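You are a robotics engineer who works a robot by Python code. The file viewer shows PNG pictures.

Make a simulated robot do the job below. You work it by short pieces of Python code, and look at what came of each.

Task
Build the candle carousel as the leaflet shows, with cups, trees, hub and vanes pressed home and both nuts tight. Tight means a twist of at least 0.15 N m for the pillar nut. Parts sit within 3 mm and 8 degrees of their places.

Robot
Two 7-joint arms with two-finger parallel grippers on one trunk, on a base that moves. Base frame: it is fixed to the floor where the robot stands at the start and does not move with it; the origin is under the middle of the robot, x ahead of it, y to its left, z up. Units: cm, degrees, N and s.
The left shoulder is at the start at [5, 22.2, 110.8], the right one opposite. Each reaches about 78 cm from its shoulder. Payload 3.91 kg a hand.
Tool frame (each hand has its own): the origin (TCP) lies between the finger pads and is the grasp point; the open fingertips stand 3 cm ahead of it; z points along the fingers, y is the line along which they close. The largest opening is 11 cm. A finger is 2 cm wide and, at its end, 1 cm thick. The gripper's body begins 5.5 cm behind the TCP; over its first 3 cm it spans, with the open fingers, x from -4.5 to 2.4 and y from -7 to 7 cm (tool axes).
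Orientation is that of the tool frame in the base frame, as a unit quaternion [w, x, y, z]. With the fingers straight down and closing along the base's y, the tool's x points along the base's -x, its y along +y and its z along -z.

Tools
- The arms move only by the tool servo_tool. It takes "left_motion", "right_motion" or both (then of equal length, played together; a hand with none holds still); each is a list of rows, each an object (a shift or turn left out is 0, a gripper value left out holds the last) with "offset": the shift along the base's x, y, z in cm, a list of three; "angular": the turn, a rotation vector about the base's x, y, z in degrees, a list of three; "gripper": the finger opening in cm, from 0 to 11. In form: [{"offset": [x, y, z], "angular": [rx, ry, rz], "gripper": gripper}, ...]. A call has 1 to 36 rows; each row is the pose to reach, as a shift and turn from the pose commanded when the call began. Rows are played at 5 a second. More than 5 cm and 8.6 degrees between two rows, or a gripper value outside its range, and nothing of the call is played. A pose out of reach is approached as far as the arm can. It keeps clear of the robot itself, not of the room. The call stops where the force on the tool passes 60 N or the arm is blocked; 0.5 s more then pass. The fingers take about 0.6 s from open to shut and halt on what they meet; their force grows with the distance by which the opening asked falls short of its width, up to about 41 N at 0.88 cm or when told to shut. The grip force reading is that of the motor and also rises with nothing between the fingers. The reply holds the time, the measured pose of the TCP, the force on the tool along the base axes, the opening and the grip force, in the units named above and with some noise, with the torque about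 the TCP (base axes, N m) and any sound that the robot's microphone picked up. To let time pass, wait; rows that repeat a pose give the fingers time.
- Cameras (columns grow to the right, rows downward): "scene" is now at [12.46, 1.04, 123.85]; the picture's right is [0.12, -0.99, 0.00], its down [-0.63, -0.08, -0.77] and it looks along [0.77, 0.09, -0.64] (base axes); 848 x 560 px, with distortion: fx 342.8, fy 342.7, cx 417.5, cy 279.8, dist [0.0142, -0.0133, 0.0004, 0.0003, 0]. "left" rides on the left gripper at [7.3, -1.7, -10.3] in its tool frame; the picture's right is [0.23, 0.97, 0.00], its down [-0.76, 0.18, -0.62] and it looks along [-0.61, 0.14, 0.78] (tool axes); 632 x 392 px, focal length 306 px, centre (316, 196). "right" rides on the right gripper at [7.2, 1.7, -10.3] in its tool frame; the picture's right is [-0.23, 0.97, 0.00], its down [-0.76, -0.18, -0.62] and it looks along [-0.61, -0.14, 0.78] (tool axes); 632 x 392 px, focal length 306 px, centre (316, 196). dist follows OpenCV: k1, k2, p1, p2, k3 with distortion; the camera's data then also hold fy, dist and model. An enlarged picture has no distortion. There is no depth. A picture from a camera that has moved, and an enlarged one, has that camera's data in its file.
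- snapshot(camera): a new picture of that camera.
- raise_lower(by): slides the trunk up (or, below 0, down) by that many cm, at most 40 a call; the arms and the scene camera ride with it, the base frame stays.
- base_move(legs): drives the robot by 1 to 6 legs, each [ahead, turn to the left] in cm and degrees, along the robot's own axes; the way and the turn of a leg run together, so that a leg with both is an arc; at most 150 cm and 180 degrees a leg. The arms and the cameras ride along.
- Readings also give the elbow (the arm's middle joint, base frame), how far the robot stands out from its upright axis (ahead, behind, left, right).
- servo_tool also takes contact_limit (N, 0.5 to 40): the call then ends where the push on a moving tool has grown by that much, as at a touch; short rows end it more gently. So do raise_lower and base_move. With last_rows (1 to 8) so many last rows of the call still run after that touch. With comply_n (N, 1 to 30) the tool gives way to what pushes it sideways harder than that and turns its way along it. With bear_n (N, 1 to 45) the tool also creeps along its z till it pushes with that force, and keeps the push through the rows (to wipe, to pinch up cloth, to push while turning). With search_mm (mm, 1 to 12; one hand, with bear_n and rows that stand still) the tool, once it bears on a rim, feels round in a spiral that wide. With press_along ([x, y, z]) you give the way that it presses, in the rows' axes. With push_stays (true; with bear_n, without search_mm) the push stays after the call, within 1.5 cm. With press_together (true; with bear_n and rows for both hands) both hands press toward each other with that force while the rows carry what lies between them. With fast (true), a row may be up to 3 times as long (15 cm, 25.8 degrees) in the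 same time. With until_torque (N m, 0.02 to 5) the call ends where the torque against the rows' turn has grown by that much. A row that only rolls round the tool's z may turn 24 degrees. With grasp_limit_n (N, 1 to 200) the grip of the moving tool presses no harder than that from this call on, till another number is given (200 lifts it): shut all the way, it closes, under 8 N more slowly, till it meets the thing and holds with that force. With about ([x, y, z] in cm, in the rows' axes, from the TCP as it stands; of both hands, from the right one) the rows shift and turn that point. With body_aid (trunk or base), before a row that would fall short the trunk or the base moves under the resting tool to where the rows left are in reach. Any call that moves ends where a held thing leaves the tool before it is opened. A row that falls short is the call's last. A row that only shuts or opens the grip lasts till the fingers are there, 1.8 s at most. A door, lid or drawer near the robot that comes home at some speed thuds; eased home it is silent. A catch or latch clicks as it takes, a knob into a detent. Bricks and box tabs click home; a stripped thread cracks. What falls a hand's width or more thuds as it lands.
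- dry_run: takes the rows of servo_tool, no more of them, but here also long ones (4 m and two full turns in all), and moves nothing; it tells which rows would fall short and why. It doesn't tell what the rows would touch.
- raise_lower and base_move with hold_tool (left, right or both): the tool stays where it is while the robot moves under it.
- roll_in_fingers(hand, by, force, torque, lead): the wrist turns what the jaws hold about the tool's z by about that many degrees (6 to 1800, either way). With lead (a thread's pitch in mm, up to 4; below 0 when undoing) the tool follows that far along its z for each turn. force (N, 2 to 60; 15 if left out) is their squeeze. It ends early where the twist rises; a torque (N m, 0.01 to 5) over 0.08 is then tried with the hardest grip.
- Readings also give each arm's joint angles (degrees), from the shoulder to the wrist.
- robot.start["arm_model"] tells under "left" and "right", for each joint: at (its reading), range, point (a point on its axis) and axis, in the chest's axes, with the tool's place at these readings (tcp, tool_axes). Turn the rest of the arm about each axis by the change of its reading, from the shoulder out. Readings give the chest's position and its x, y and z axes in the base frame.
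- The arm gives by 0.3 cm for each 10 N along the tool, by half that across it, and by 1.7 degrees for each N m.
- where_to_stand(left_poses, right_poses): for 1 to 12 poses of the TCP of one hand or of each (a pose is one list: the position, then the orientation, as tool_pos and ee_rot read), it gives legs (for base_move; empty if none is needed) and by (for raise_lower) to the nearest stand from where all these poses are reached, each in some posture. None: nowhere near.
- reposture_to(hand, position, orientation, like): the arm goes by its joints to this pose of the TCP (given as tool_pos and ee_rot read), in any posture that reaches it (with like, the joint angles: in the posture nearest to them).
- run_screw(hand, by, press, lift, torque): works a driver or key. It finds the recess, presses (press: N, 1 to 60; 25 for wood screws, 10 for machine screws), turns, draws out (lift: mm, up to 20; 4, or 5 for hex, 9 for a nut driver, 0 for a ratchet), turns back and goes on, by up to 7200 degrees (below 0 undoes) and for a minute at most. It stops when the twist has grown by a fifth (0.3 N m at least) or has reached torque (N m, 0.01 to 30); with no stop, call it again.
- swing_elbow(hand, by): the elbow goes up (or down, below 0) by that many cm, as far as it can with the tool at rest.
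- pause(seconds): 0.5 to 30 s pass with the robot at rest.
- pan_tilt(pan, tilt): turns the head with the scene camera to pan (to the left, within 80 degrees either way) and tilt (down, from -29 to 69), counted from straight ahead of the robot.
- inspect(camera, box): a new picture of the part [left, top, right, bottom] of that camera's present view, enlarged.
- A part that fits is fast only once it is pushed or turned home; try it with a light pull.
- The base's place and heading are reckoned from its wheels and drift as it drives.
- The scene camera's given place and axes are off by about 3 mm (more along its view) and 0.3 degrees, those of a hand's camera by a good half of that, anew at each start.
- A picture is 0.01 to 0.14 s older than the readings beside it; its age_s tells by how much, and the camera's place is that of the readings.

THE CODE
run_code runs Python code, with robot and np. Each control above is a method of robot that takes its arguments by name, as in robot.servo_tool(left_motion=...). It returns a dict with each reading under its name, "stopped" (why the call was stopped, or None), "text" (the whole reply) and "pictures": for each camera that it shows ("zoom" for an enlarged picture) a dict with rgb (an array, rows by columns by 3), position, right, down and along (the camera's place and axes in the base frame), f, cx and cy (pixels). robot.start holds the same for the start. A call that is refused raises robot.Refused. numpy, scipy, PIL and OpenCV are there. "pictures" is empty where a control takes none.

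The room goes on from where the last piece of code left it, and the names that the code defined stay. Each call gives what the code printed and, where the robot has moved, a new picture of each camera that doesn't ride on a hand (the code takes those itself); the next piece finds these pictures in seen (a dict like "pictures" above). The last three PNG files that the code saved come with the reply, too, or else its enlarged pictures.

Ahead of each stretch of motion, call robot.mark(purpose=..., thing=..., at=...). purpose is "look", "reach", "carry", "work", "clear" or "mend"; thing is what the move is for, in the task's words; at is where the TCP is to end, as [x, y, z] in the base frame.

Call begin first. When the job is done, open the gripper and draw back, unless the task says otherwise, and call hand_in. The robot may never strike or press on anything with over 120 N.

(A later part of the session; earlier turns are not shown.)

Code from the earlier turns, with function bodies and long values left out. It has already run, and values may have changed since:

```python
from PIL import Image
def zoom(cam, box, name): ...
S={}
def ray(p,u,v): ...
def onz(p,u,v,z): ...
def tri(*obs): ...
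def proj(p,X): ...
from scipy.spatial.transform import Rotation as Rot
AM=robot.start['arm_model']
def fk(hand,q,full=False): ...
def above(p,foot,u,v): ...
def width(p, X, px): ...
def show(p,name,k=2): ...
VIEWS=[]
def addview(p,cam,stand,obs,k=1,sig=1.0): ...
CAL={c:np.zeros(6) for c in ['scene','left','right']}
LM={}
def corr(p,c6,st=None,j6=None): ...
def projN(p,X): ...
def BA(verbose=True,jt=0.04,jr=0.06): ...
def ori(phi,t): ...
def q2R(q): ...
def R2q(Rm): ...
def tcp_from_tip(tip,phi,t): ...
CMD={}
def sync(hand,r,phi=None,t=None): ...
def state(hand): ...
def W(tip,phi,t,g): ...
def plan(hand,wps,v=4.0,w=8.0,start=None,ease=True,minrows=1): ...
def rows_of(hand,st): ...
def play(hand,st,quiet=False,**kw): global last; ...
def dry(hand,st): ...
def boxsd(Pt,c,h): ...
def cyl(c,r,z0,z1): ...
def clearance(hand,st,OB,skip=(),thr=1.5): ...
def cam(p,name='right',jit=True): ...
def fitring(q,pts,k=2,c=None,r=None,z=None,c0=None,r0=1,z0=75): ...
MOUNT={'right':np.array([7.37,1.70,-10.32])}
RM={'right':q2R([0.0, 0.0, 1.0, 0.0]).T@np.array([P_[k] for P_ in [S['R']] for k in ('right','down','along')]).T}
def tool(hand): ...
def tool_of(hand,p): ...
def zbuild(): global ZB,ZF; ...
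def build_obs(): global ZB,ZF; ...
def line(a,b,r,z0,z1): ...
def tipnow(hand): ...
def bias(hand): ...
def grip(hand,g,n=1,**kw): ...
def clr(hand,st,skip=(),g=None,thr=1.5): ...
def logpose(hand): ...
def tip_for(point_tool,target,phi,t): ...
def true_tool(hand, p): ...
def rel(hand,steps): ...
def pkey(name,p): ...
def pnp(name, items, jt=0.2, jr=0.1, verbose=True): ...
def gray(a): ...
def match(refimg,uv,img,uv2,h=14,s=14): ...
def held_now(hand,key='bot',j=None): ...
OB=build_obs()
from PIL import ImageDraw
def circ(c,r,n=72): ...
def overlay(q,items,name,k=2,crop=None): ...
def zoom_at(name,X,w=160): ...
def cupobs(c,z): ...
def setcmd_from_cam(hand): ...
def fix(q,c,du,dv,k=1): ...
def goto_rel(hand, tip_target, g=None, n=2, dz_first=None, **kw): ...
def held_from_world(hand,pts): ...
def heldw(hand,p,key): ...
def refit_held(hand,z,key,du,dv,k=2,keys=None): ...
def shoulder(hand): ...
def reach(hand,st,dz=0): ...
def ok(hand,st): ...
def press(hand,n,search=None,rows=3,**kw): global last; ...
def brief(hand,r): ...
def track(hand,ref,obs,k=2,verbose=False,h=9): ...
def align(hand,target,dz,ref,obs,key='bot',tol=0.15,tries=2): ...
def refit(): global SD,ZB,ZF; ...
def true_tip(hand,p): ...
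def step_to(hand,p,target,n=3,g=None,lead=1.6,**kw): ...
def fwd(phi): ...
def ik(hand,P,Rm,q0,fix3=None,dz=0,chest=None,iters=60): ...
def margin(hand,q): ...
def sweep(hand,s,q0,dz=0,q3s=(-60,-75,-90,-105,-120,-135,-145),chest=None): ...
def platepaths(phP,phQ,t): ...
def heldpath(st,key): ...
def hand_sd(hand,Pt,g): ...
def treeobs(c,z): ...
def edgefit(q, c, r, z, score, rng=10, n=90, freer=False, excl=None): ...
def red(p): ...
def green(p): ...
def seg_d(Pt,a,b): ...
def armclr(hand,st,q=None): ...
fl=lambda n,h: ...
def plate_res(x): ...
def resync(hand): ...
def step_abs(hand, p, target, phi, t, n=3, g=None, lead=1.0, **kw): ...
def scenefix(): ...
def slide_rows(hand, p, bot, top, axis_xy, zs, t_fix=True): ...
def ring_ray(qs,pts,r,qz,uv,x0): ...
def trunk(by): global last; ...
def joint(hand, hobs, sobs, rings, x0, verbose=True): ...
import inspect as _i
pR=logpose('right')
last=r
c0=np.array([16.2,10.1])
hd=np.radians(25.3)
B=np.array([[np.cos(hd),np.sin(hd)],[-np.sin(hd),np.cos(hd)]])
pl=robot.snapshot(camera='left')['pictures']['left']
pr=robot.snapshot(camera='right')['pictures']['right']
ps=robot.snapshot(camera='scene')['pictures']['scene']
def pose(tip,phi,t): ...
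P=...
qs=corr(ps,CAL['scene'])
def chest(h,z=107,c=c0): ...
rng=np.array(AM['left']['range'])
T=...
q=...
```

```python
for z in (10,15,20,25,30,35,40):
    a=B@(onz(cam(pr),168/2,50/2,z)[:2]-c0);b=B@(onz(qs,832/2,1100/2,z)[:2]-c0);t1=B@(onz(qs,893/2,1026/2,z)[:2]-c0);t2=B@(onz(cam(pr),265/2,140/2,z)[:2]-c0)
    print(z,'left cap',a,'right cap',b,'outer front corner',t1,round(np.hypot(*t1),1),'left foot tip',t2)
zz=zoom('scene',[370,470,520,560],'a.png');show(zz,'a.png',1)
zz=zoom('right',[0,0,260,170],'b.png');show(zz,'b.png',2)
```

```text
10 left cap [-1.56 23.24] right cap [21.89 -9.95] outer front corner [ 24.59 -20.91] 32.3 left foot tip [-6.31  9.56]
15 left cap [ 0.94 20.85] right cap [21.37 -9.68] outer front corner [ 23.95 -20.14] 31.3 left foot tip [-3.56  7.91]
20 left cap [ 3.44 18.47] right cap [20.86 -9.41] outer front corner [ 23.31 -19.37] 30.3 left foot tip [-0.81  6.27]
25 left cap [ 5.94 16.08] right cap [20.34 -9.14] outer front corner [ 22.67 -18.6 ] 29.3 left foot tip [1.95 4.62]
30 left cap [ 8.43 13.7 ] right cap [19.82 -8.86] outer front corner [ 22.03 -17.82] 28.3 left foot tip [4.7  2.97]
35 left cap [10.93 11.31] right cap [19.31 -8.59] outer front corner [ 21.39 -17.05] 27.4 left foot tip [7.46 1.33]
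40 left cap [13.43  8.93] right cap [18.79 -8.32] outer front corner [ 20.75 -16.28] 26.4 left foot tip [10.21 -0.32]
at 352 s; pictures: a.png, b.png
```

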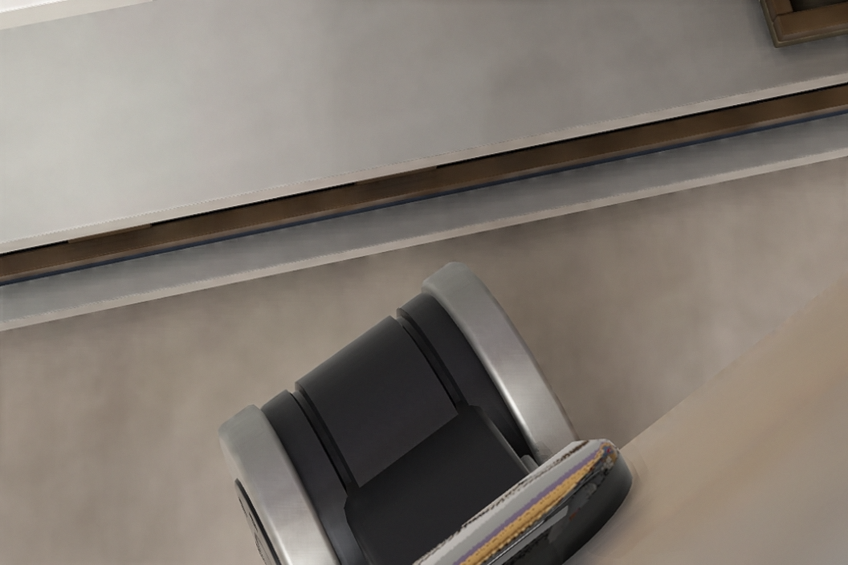

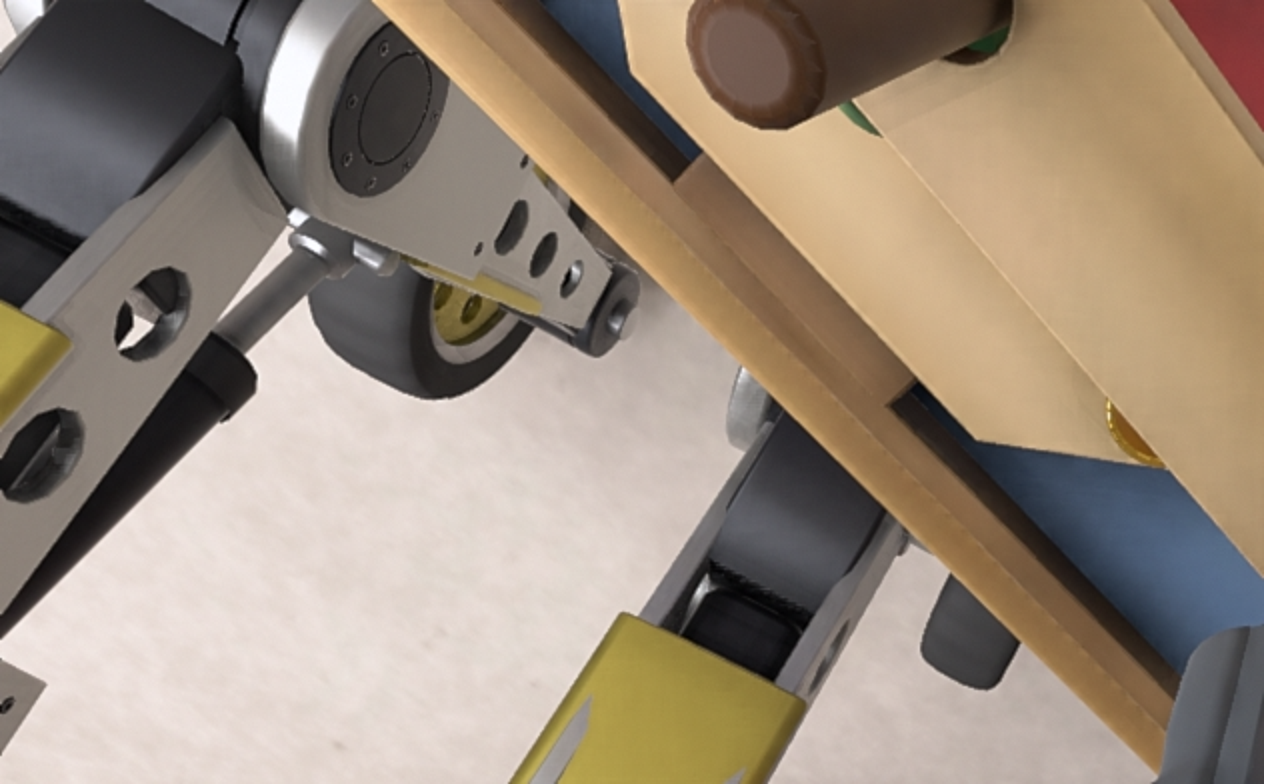

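```python
Z1={k:robot.inspect(camera='scene',box=b)['pictures']['zoom'] for k,b in dict(cand=[235,190,375,282],van=[220,265,400,410],car=[320,225,500,365]).items()}
s0=state('right')
st=plan('right',[W(s0[:3]+[0,0,3.5],s0[3],0,3.6),W([59,0,99],s0[3],0,5)])
print(np.round(st,1),clr('right',st));ok('right',st)
robot.mark(purpose='clear',thing='second pillar nut',at=[59,0,102])
play('right',st)
print(last['right_elbow'])
robot.mark(purpose='reach',thing='white candle',at=[56.5,14.2,103])
r=robot.base_move(legs=[[0,-47]]);last=r;print(r['text'])
r=robot.pan_tilt(pan=33,tilt=44);last=r
ps=robot.snapshot(camera='scene')['pictures']['scene'];show(ps,'c.png',2)
pl=robot.snapshot(camera='left')['pictures']['left'];show(pl,'a.png',2)
print(ps['position'])
```

```text
[[  62.     3.9   91.6 -113.    -0.1    3.5]
 [  61.5    3.2   95.4 -113.     0.     3.9]
 [  59.8    1.    98.1 -113.     0.     4.7]
 [  59.     0.    99.  -113.     0.     5. ]] {('nutR', 'finger'): (0.81, 0.0)}
t 352.8 | pos [58.91, 0.05, 101.92] F [-0.1, 0.1, 0.6] T [0.03, -0.04, 0.05] open 4.98 gf 0.2 q [96.2, 65.6, -67.5, 119.8, -73.0, 112.6, 11.5] cz 107.06
  cmd-meas [ 0.09 -0.05  0.08] [-0.07  0.09 -0.  ]
[53.74, -25.62, 109.56]
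t: 355.4
left_tool_pos: [56.33, 14.78, 102.81]
left_ee_rot: [0.0, 0.185, 0.983, 0.0]
left_wrist_force: [0.7, 0.6, -0.1]
left_torque: [0.03, -0.02, -0.01]
left_opening: 11.02
left_grasp_force: 0.0
left_joint angles: [120.9, 51.3, -96.1, 116.6, 115.4, -97.5, 66.0]
left_elbow: [53.24, 43.31, 117.03]
right_tool_pos: [38.41, -27.67, 101.92]
right_ee_rot: [0.001, 0.975, 0.22, 0.001]
right_wrist_force: [-0.1, -0.1, -0.2]
right_torque: [0.03, 0.01, 0.01]
right_opening: 4.98
right_grasp_force: 0.0
right_joint angles: [96.0, 65.6, -67.4, 119.8, -73.0, 112.7, 11.5]
right_elbow: [15.81, -41.93, 109.2]
trunk travel left (down, up): [-31.2, 17.0]
robot x, y, heading: [16.3, 9.89, -21.4]
stands out: [43.2, 29.3, 50.3, 55.3]
chest position: [16.21, 10.09, 107.06]
chest axes: [[0.9315, -0.3637, 0.0], [0.3637, 0.9315, -0.0002], [0.0001, 0.0002, 1.0]]
head pan, tilt: [-30.0, 45.0]
[ 28.01  10.24 119.43]
at 357 s; pictures: scene, c.png, a.png
```

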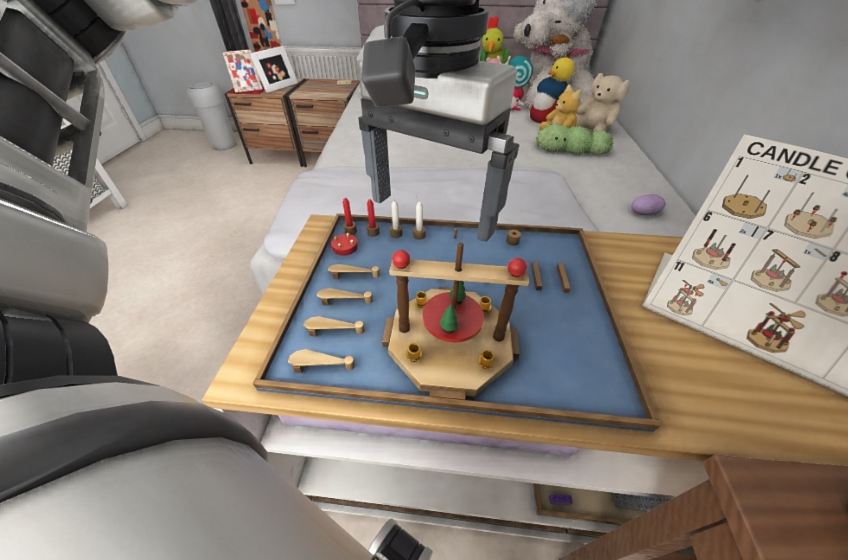

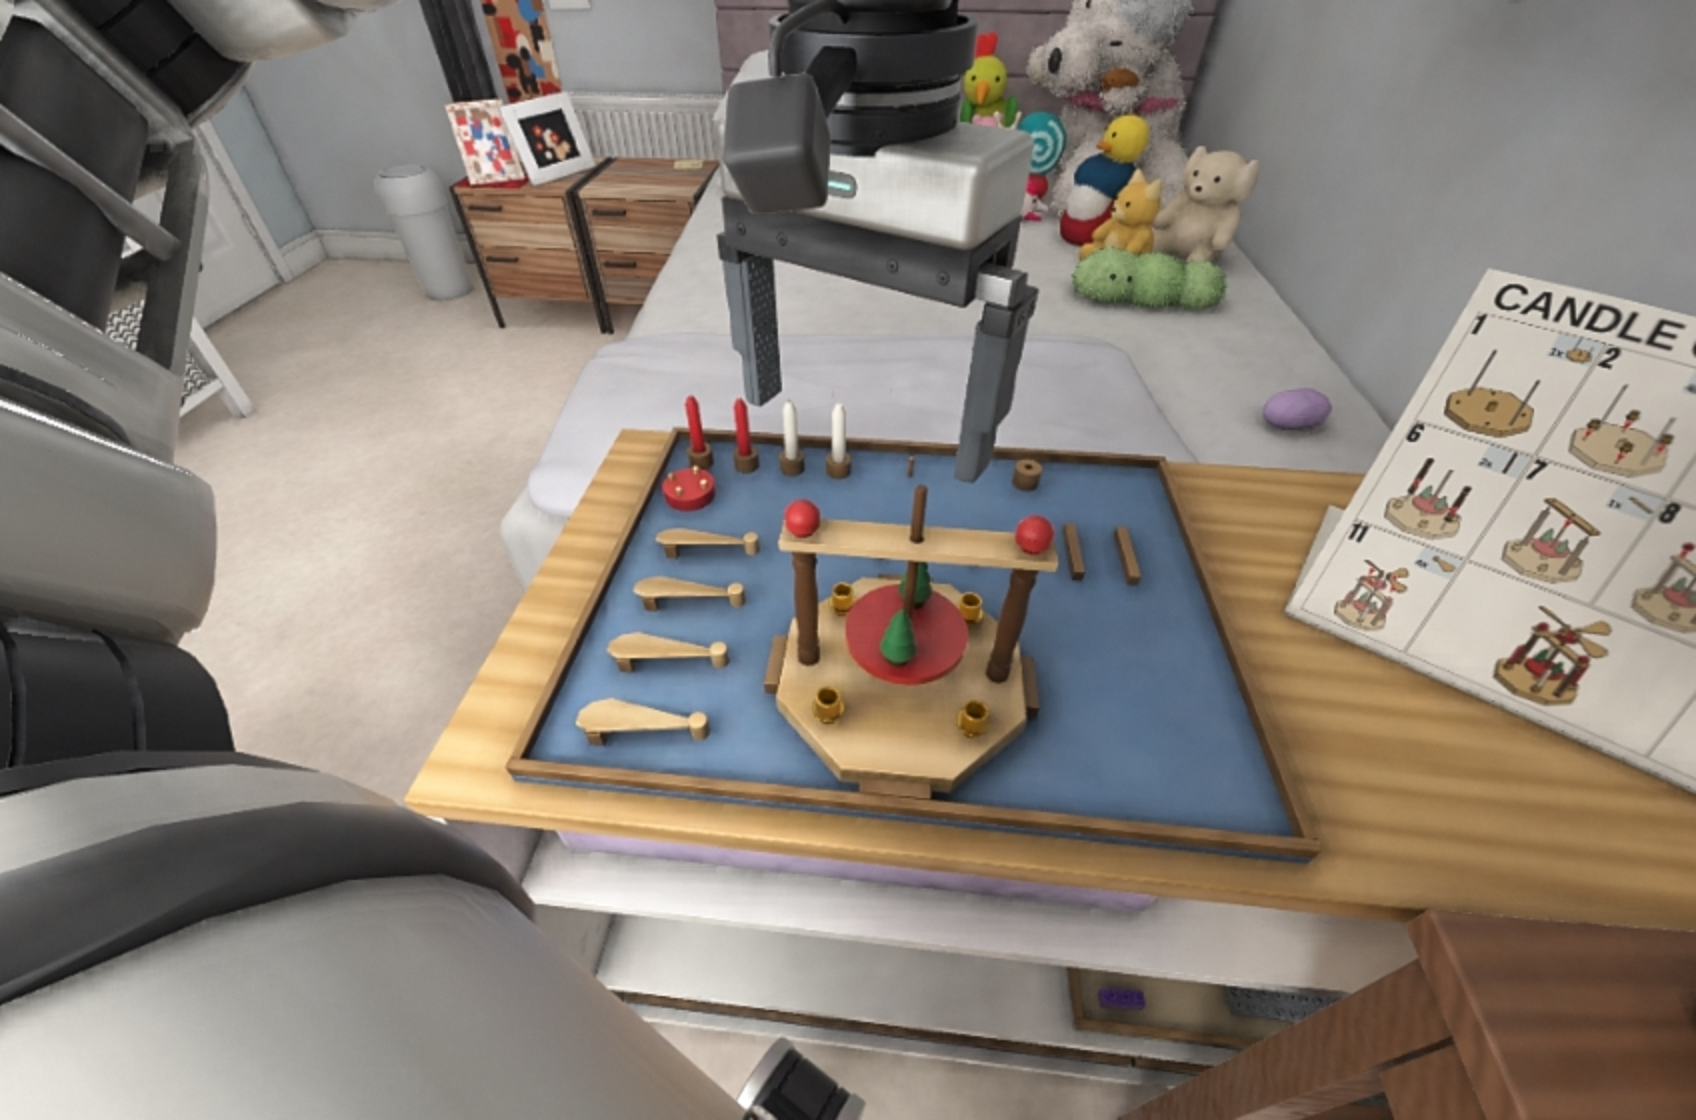

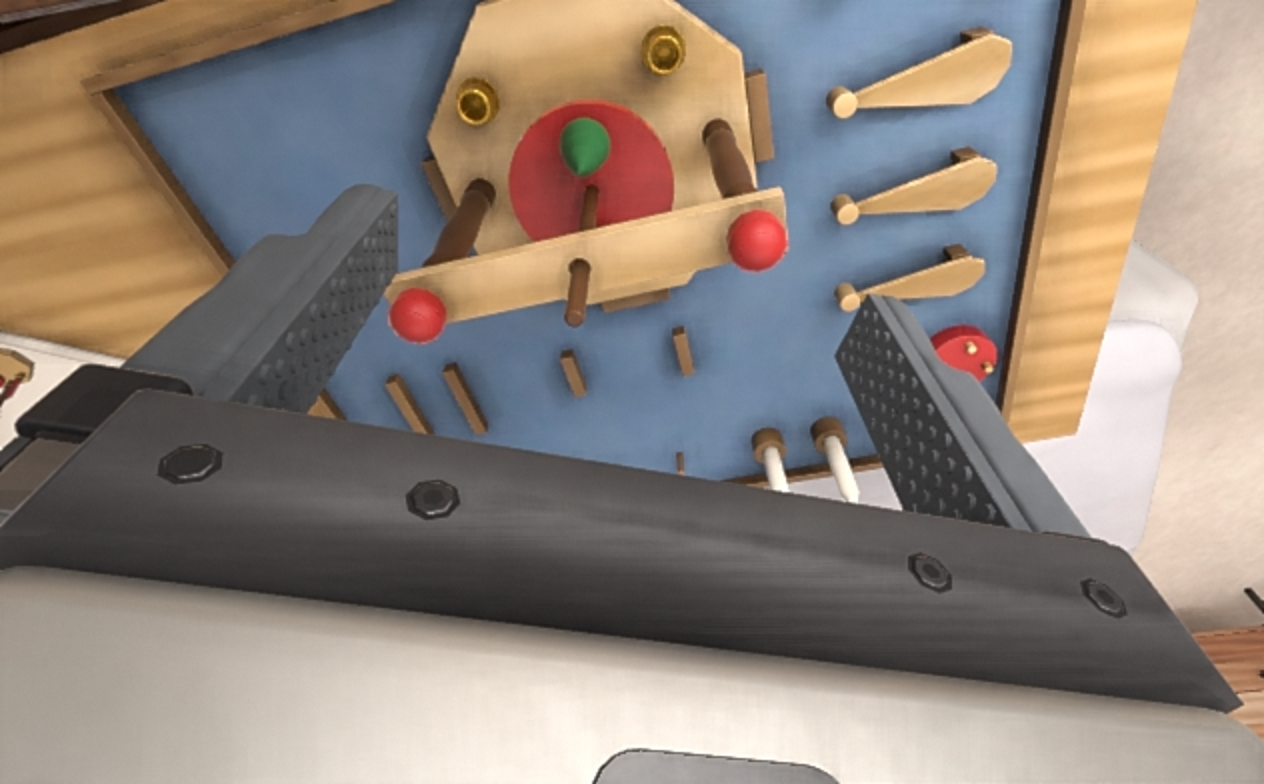

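```python
def camR(p):
    U,_,Vt=np.linalg.svd(np.array([p['right'],p['down'],p['along']]).T);return U@Vt
Rs=[];Ms=[]
for p,rr in ((robot.start['pictures']['left'],robot.start),(pl,last)):
    Rt=q2R(rr['left_ee_rot']);Rs.append(Rt.T@camR(p));Ms.append(Rt.T@(np.array(p['position'])-rr['left_tool_pos']))
print(Ms,Rot.from_matrix(Rs[0].T@Rs[1]).as_rotvec(degrees=True))
RM['left']=Rot.from_matrix(Rs).mean().as_matrix();MOUNT['left']=np.array([7.3,-1.7,-10.3]);print(RM['left'])
def marks(q,names,name,k=2,extra=()):
    im=Image.fromarray(q['rgb']);im=im.resize((im.width*k,im.height*k),Image.BICUBIC);d=ImageDraw.Draw(im)
    for n in names:
        u,v=projN(q,LM[n])*k
        if 0<u<im.width and 0<v<im.height:
            d.line([u-4,v,u+4,v],fill='lime');d.line([u,v-4,u,v+4],fill='lime');d.text((u+12,v-22),f'{n} {u:.0f},{v:.0f}',fill='black')
            r=dict(k=0.73,v=0.72,s=0.3).get(n[0])
            if r:
                for a,b in projN(q,circ(LM[n],r,24))*k: d.rectangle([a-1,b-1,a,b],fill='cyan')
    im.save(name)
LM['stop']=np.array([61.35,11.39,92.93])
NM=['kNR','kNL','kFR','kFL','v1','v2','v3','v4','h1','h2','h3','h4','c2','c3','c4','hold','stop']
zA=robot.inspect(camera='scene',box=[385,232,545,385])['pictures']['zoom'];marks(cam(zA,'scene'),NM,'a.png')
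zB=robot.inspect(camera='scene',box=[280,190,440,380])['pictures']['zoom'];marks(cam(zB,'scene'),NM,'b.png')
zC=robot.inspect(camera='left',box=[210,0,520,192])['pictures']['zoom'];marks(cam(zC,'left'),NM,'c.png')
print(zA['rgb'].shape,zB['rgb'].shape)
```

```text
[array([  7.27,  -1.49, -10.45]), array([  7.2 ,  -1.68, -10.45])] [0.04 0.04 0.02]
[[ 0.23 -0.76 -0.61]
 [ 0.97  0.18  0.14]
 [ 0.   -0.62  0.78]]
(565, 848, 3) (565, 848, 3)
at 357 s; pictures: a.png, b.png, c.png
```

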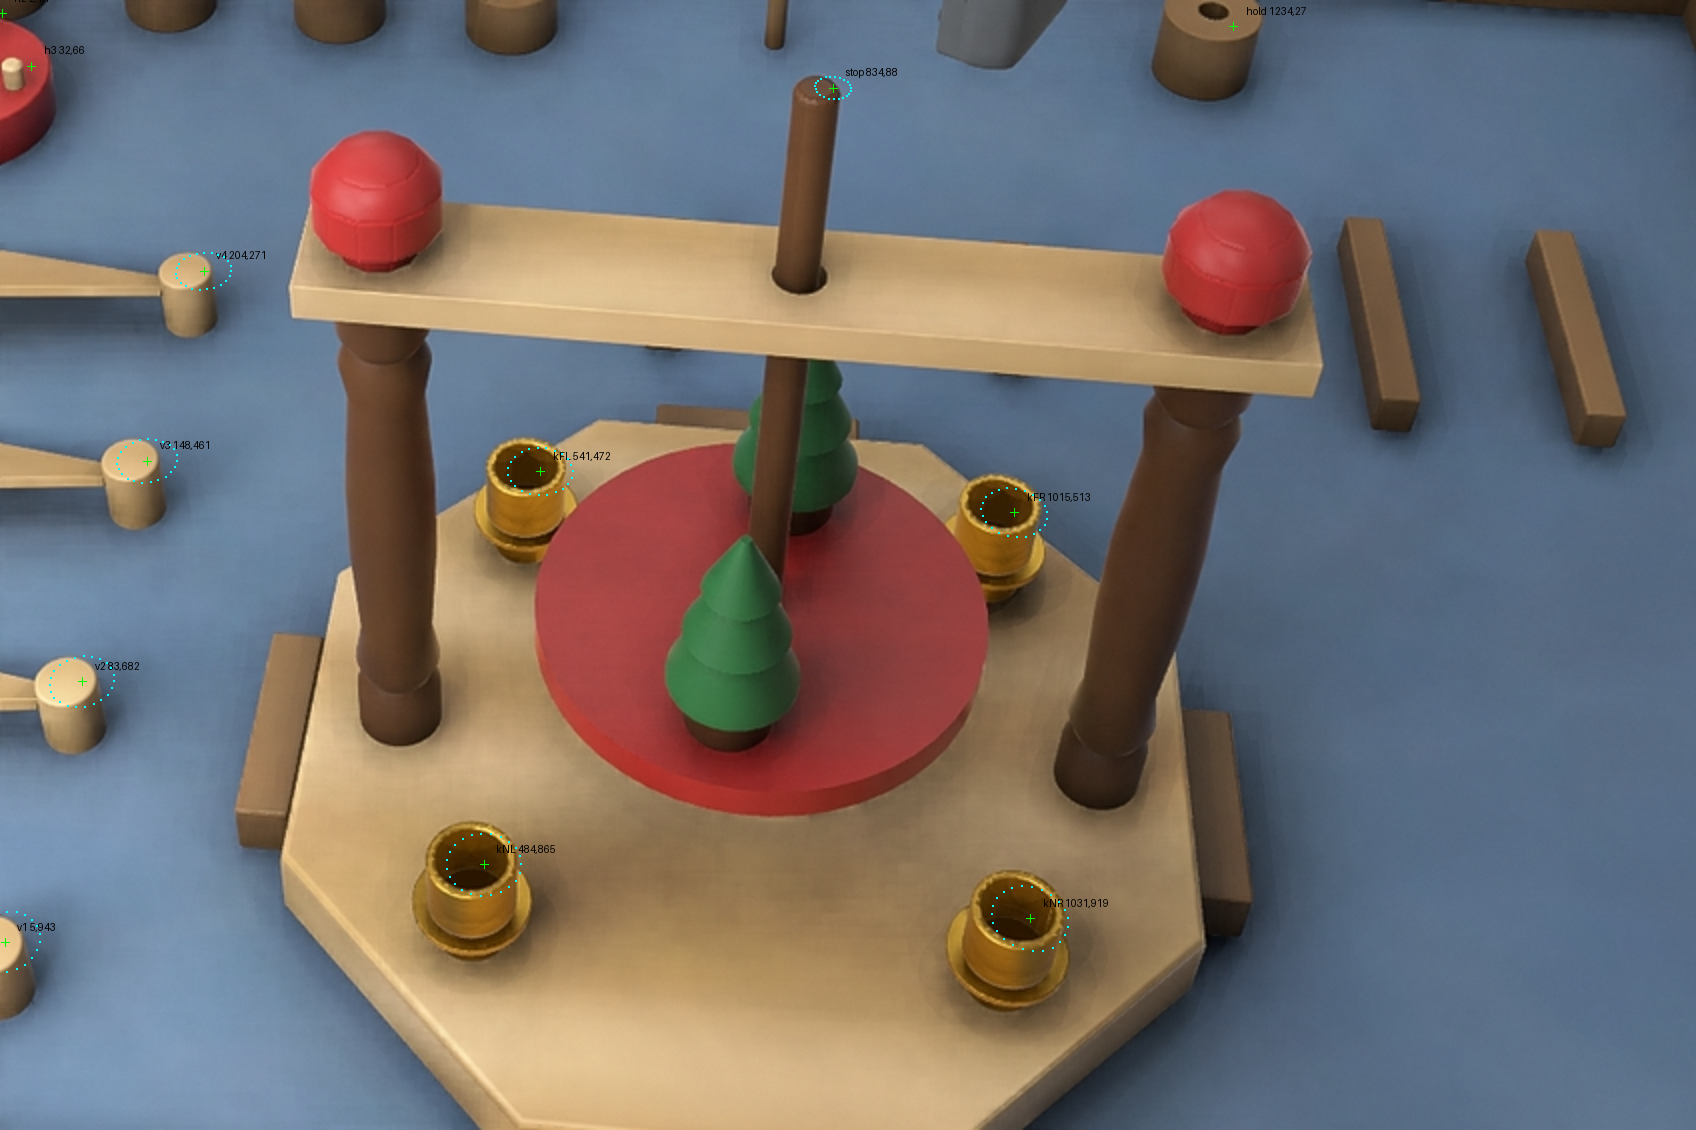

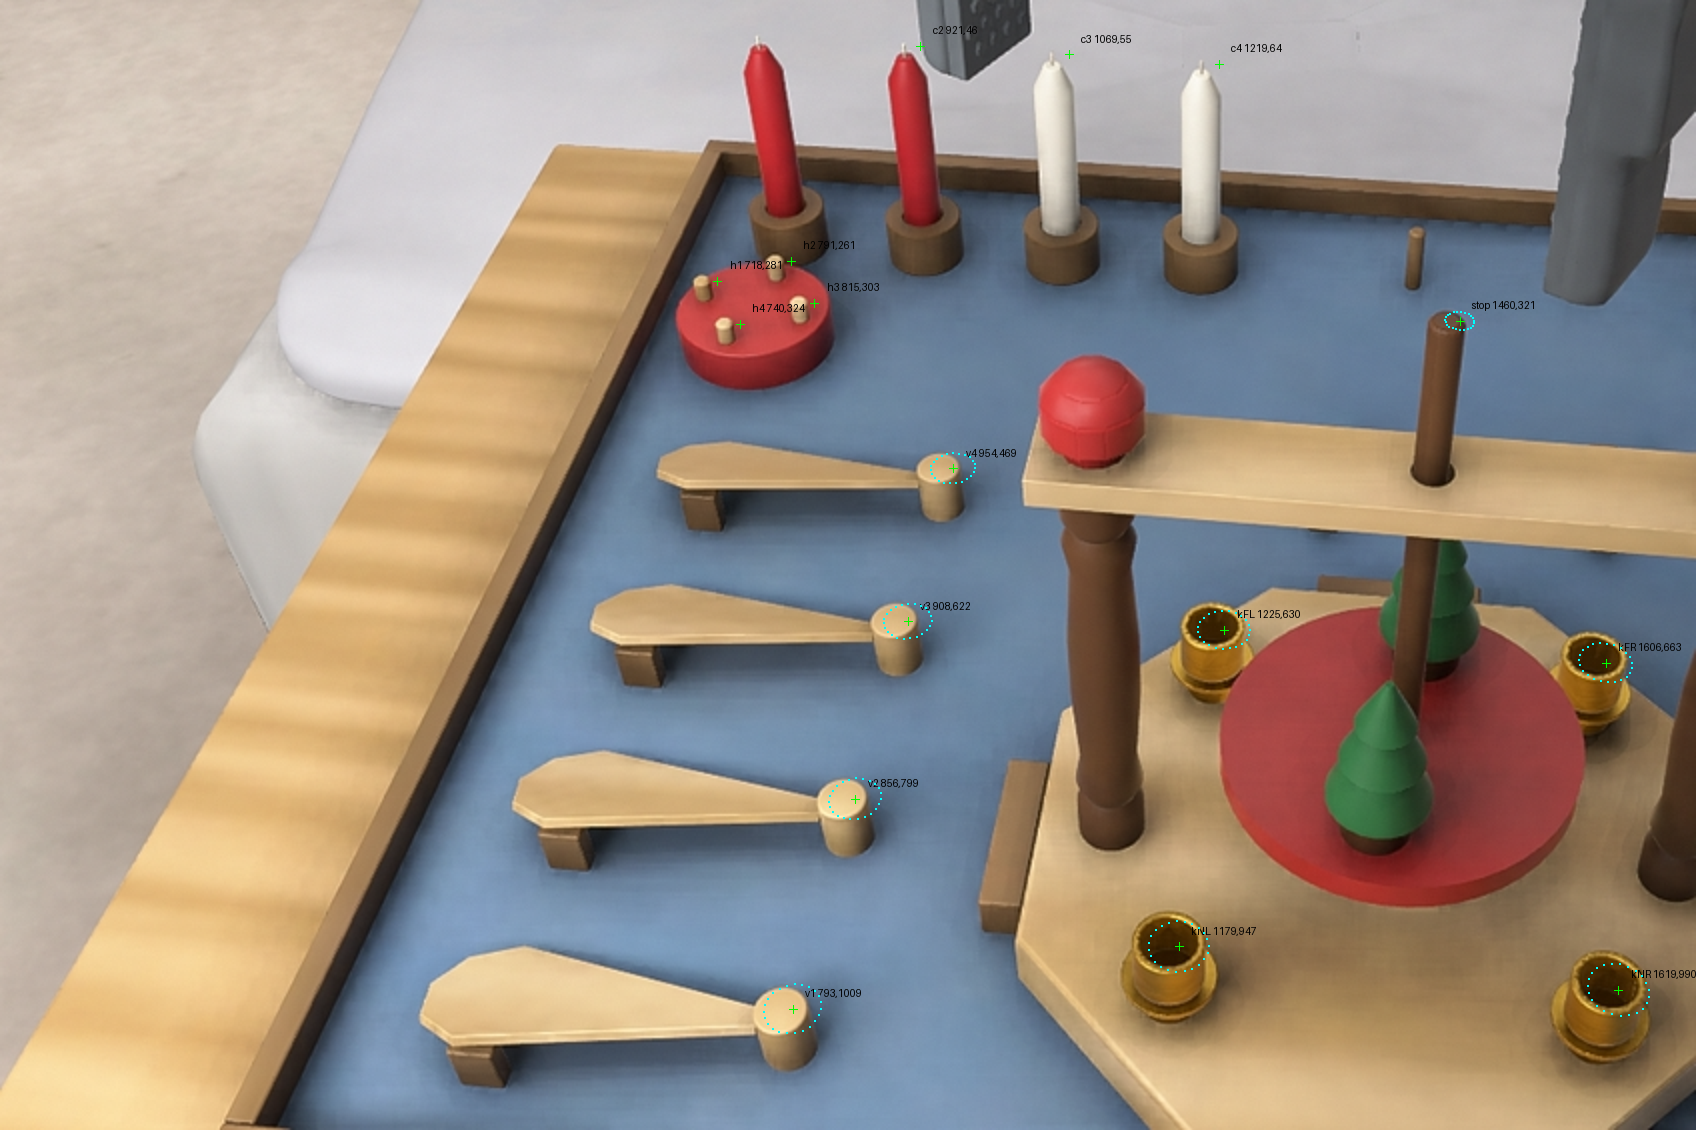

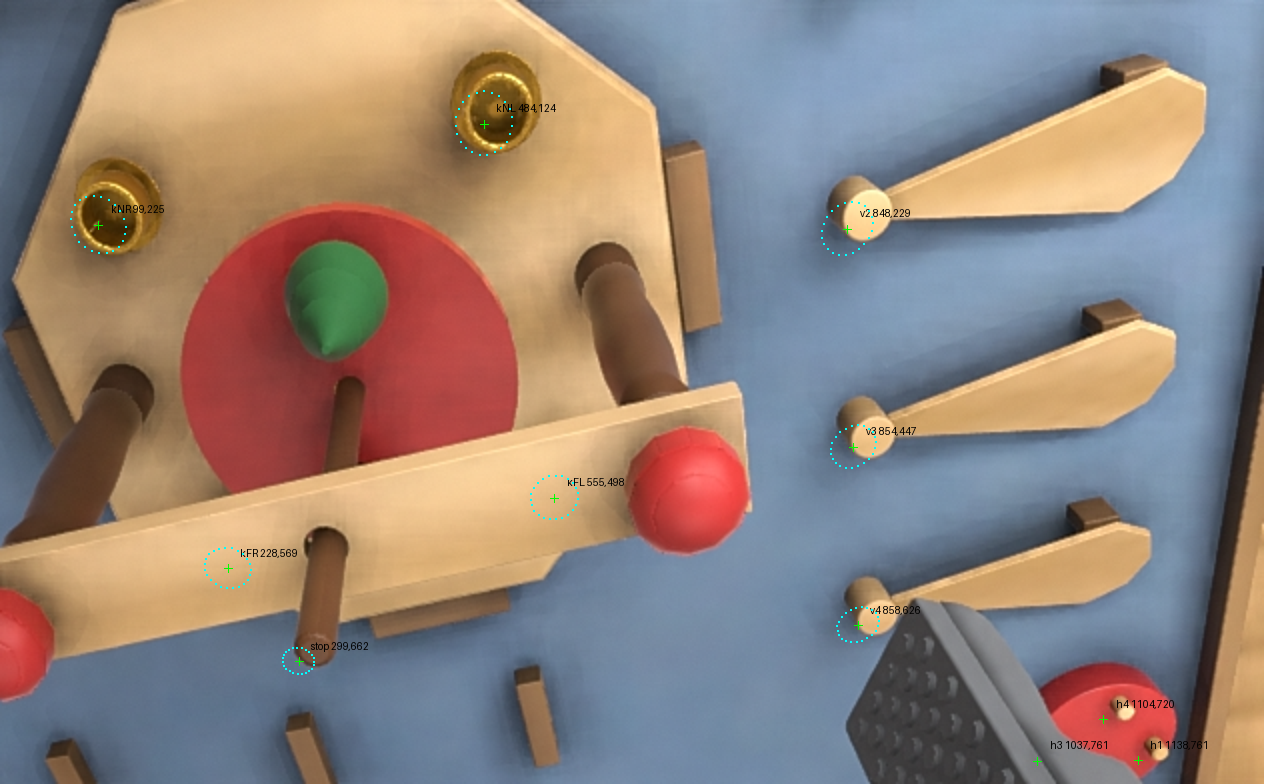

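```python
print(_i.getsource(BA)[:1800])
from collections import Counter
print(Counter(n for v in VIEWS for n in v['obs']),len(VIEWS),[ (v['cam'],v['stand']) for v in VIEWS])
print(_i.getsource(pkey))
marks(cam(Z1['cand'],'scene'),NM,'a.png');marks(cam(Z1['van'],'scene'),NM,'b.png');marks(cam(Z1['car'],'scene'),NM,'c.png')
```

```text
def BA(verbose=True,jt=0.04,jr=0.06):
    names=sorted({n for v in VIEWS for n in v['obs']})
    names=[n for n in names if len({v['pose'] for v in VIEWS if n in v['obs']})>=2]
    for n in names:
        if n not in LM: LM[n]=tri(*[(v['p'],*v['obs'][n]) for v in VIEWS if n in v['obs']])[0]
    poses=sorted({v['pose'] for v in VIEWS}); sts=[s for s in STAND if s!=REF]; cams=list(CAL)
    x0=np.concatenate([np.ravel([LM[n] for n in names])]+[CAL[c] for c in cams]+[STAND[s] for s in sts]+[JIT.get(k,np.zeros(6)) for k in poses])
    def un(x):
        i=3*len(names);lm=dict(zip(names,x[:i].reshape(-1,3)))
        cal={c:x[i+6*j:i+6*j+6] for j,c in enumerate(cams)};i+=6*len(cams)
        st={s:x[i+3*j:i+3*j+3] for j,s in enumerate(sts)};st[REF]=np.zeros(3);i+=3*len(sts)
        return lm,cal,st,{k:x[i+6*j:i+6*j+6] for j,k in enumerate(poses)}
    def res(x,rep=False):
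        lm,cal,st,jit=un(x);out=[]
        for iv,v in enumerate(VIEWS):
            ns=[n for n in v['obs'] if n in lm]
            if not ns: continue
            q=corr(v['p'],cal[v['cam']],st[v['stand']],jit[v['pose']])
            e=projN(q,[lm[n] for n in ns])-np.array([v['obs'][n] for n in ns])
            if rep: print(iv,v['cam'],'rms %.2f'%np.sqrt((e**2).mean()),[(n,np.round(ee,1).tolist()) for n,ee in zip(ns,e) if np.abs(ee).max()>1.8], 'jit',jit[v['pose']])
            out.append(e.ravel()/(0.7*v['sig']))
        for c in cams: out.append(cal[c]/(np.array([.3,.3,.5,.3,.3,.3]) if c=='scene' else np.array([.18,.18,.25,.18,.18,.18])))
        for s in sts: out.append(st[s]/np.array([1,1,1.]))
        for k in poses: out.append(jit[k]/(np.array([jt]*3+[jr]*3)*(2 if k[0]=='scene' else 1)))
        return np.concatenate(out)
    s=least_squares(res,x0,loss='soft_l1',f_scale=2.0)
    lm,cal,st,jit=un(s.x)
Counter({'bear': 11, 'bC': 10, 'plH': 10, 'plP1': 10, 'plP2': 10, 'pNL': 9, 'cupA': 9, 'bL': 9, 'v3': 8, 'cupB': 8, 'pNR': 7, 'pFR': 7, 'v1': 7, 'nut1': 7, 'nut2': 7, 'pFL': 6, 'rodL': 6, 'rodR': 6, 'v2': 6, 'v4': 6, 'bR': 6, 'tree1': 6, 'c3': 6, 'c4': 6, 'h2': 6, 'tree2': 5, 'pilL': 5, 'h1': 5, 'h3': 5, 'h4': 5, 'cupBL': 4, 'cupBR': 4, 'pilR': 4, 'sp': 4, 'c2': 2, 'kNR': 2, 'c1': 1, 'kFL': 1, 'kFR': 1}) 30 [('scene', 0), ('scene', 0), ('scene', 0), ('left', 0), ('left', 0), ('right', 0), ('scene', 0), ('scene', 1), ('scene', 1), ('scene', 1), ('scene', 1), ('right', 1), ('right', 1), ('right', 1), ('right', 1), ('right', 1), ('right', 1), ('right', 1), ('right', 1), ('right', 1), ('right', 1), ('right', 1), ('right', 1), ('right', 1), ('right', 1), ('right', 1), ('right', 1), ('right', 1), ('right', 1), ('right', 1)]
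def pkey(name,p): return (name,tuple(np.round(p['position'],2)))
at 357 s; pictures: a.png, b.png, c.png
```

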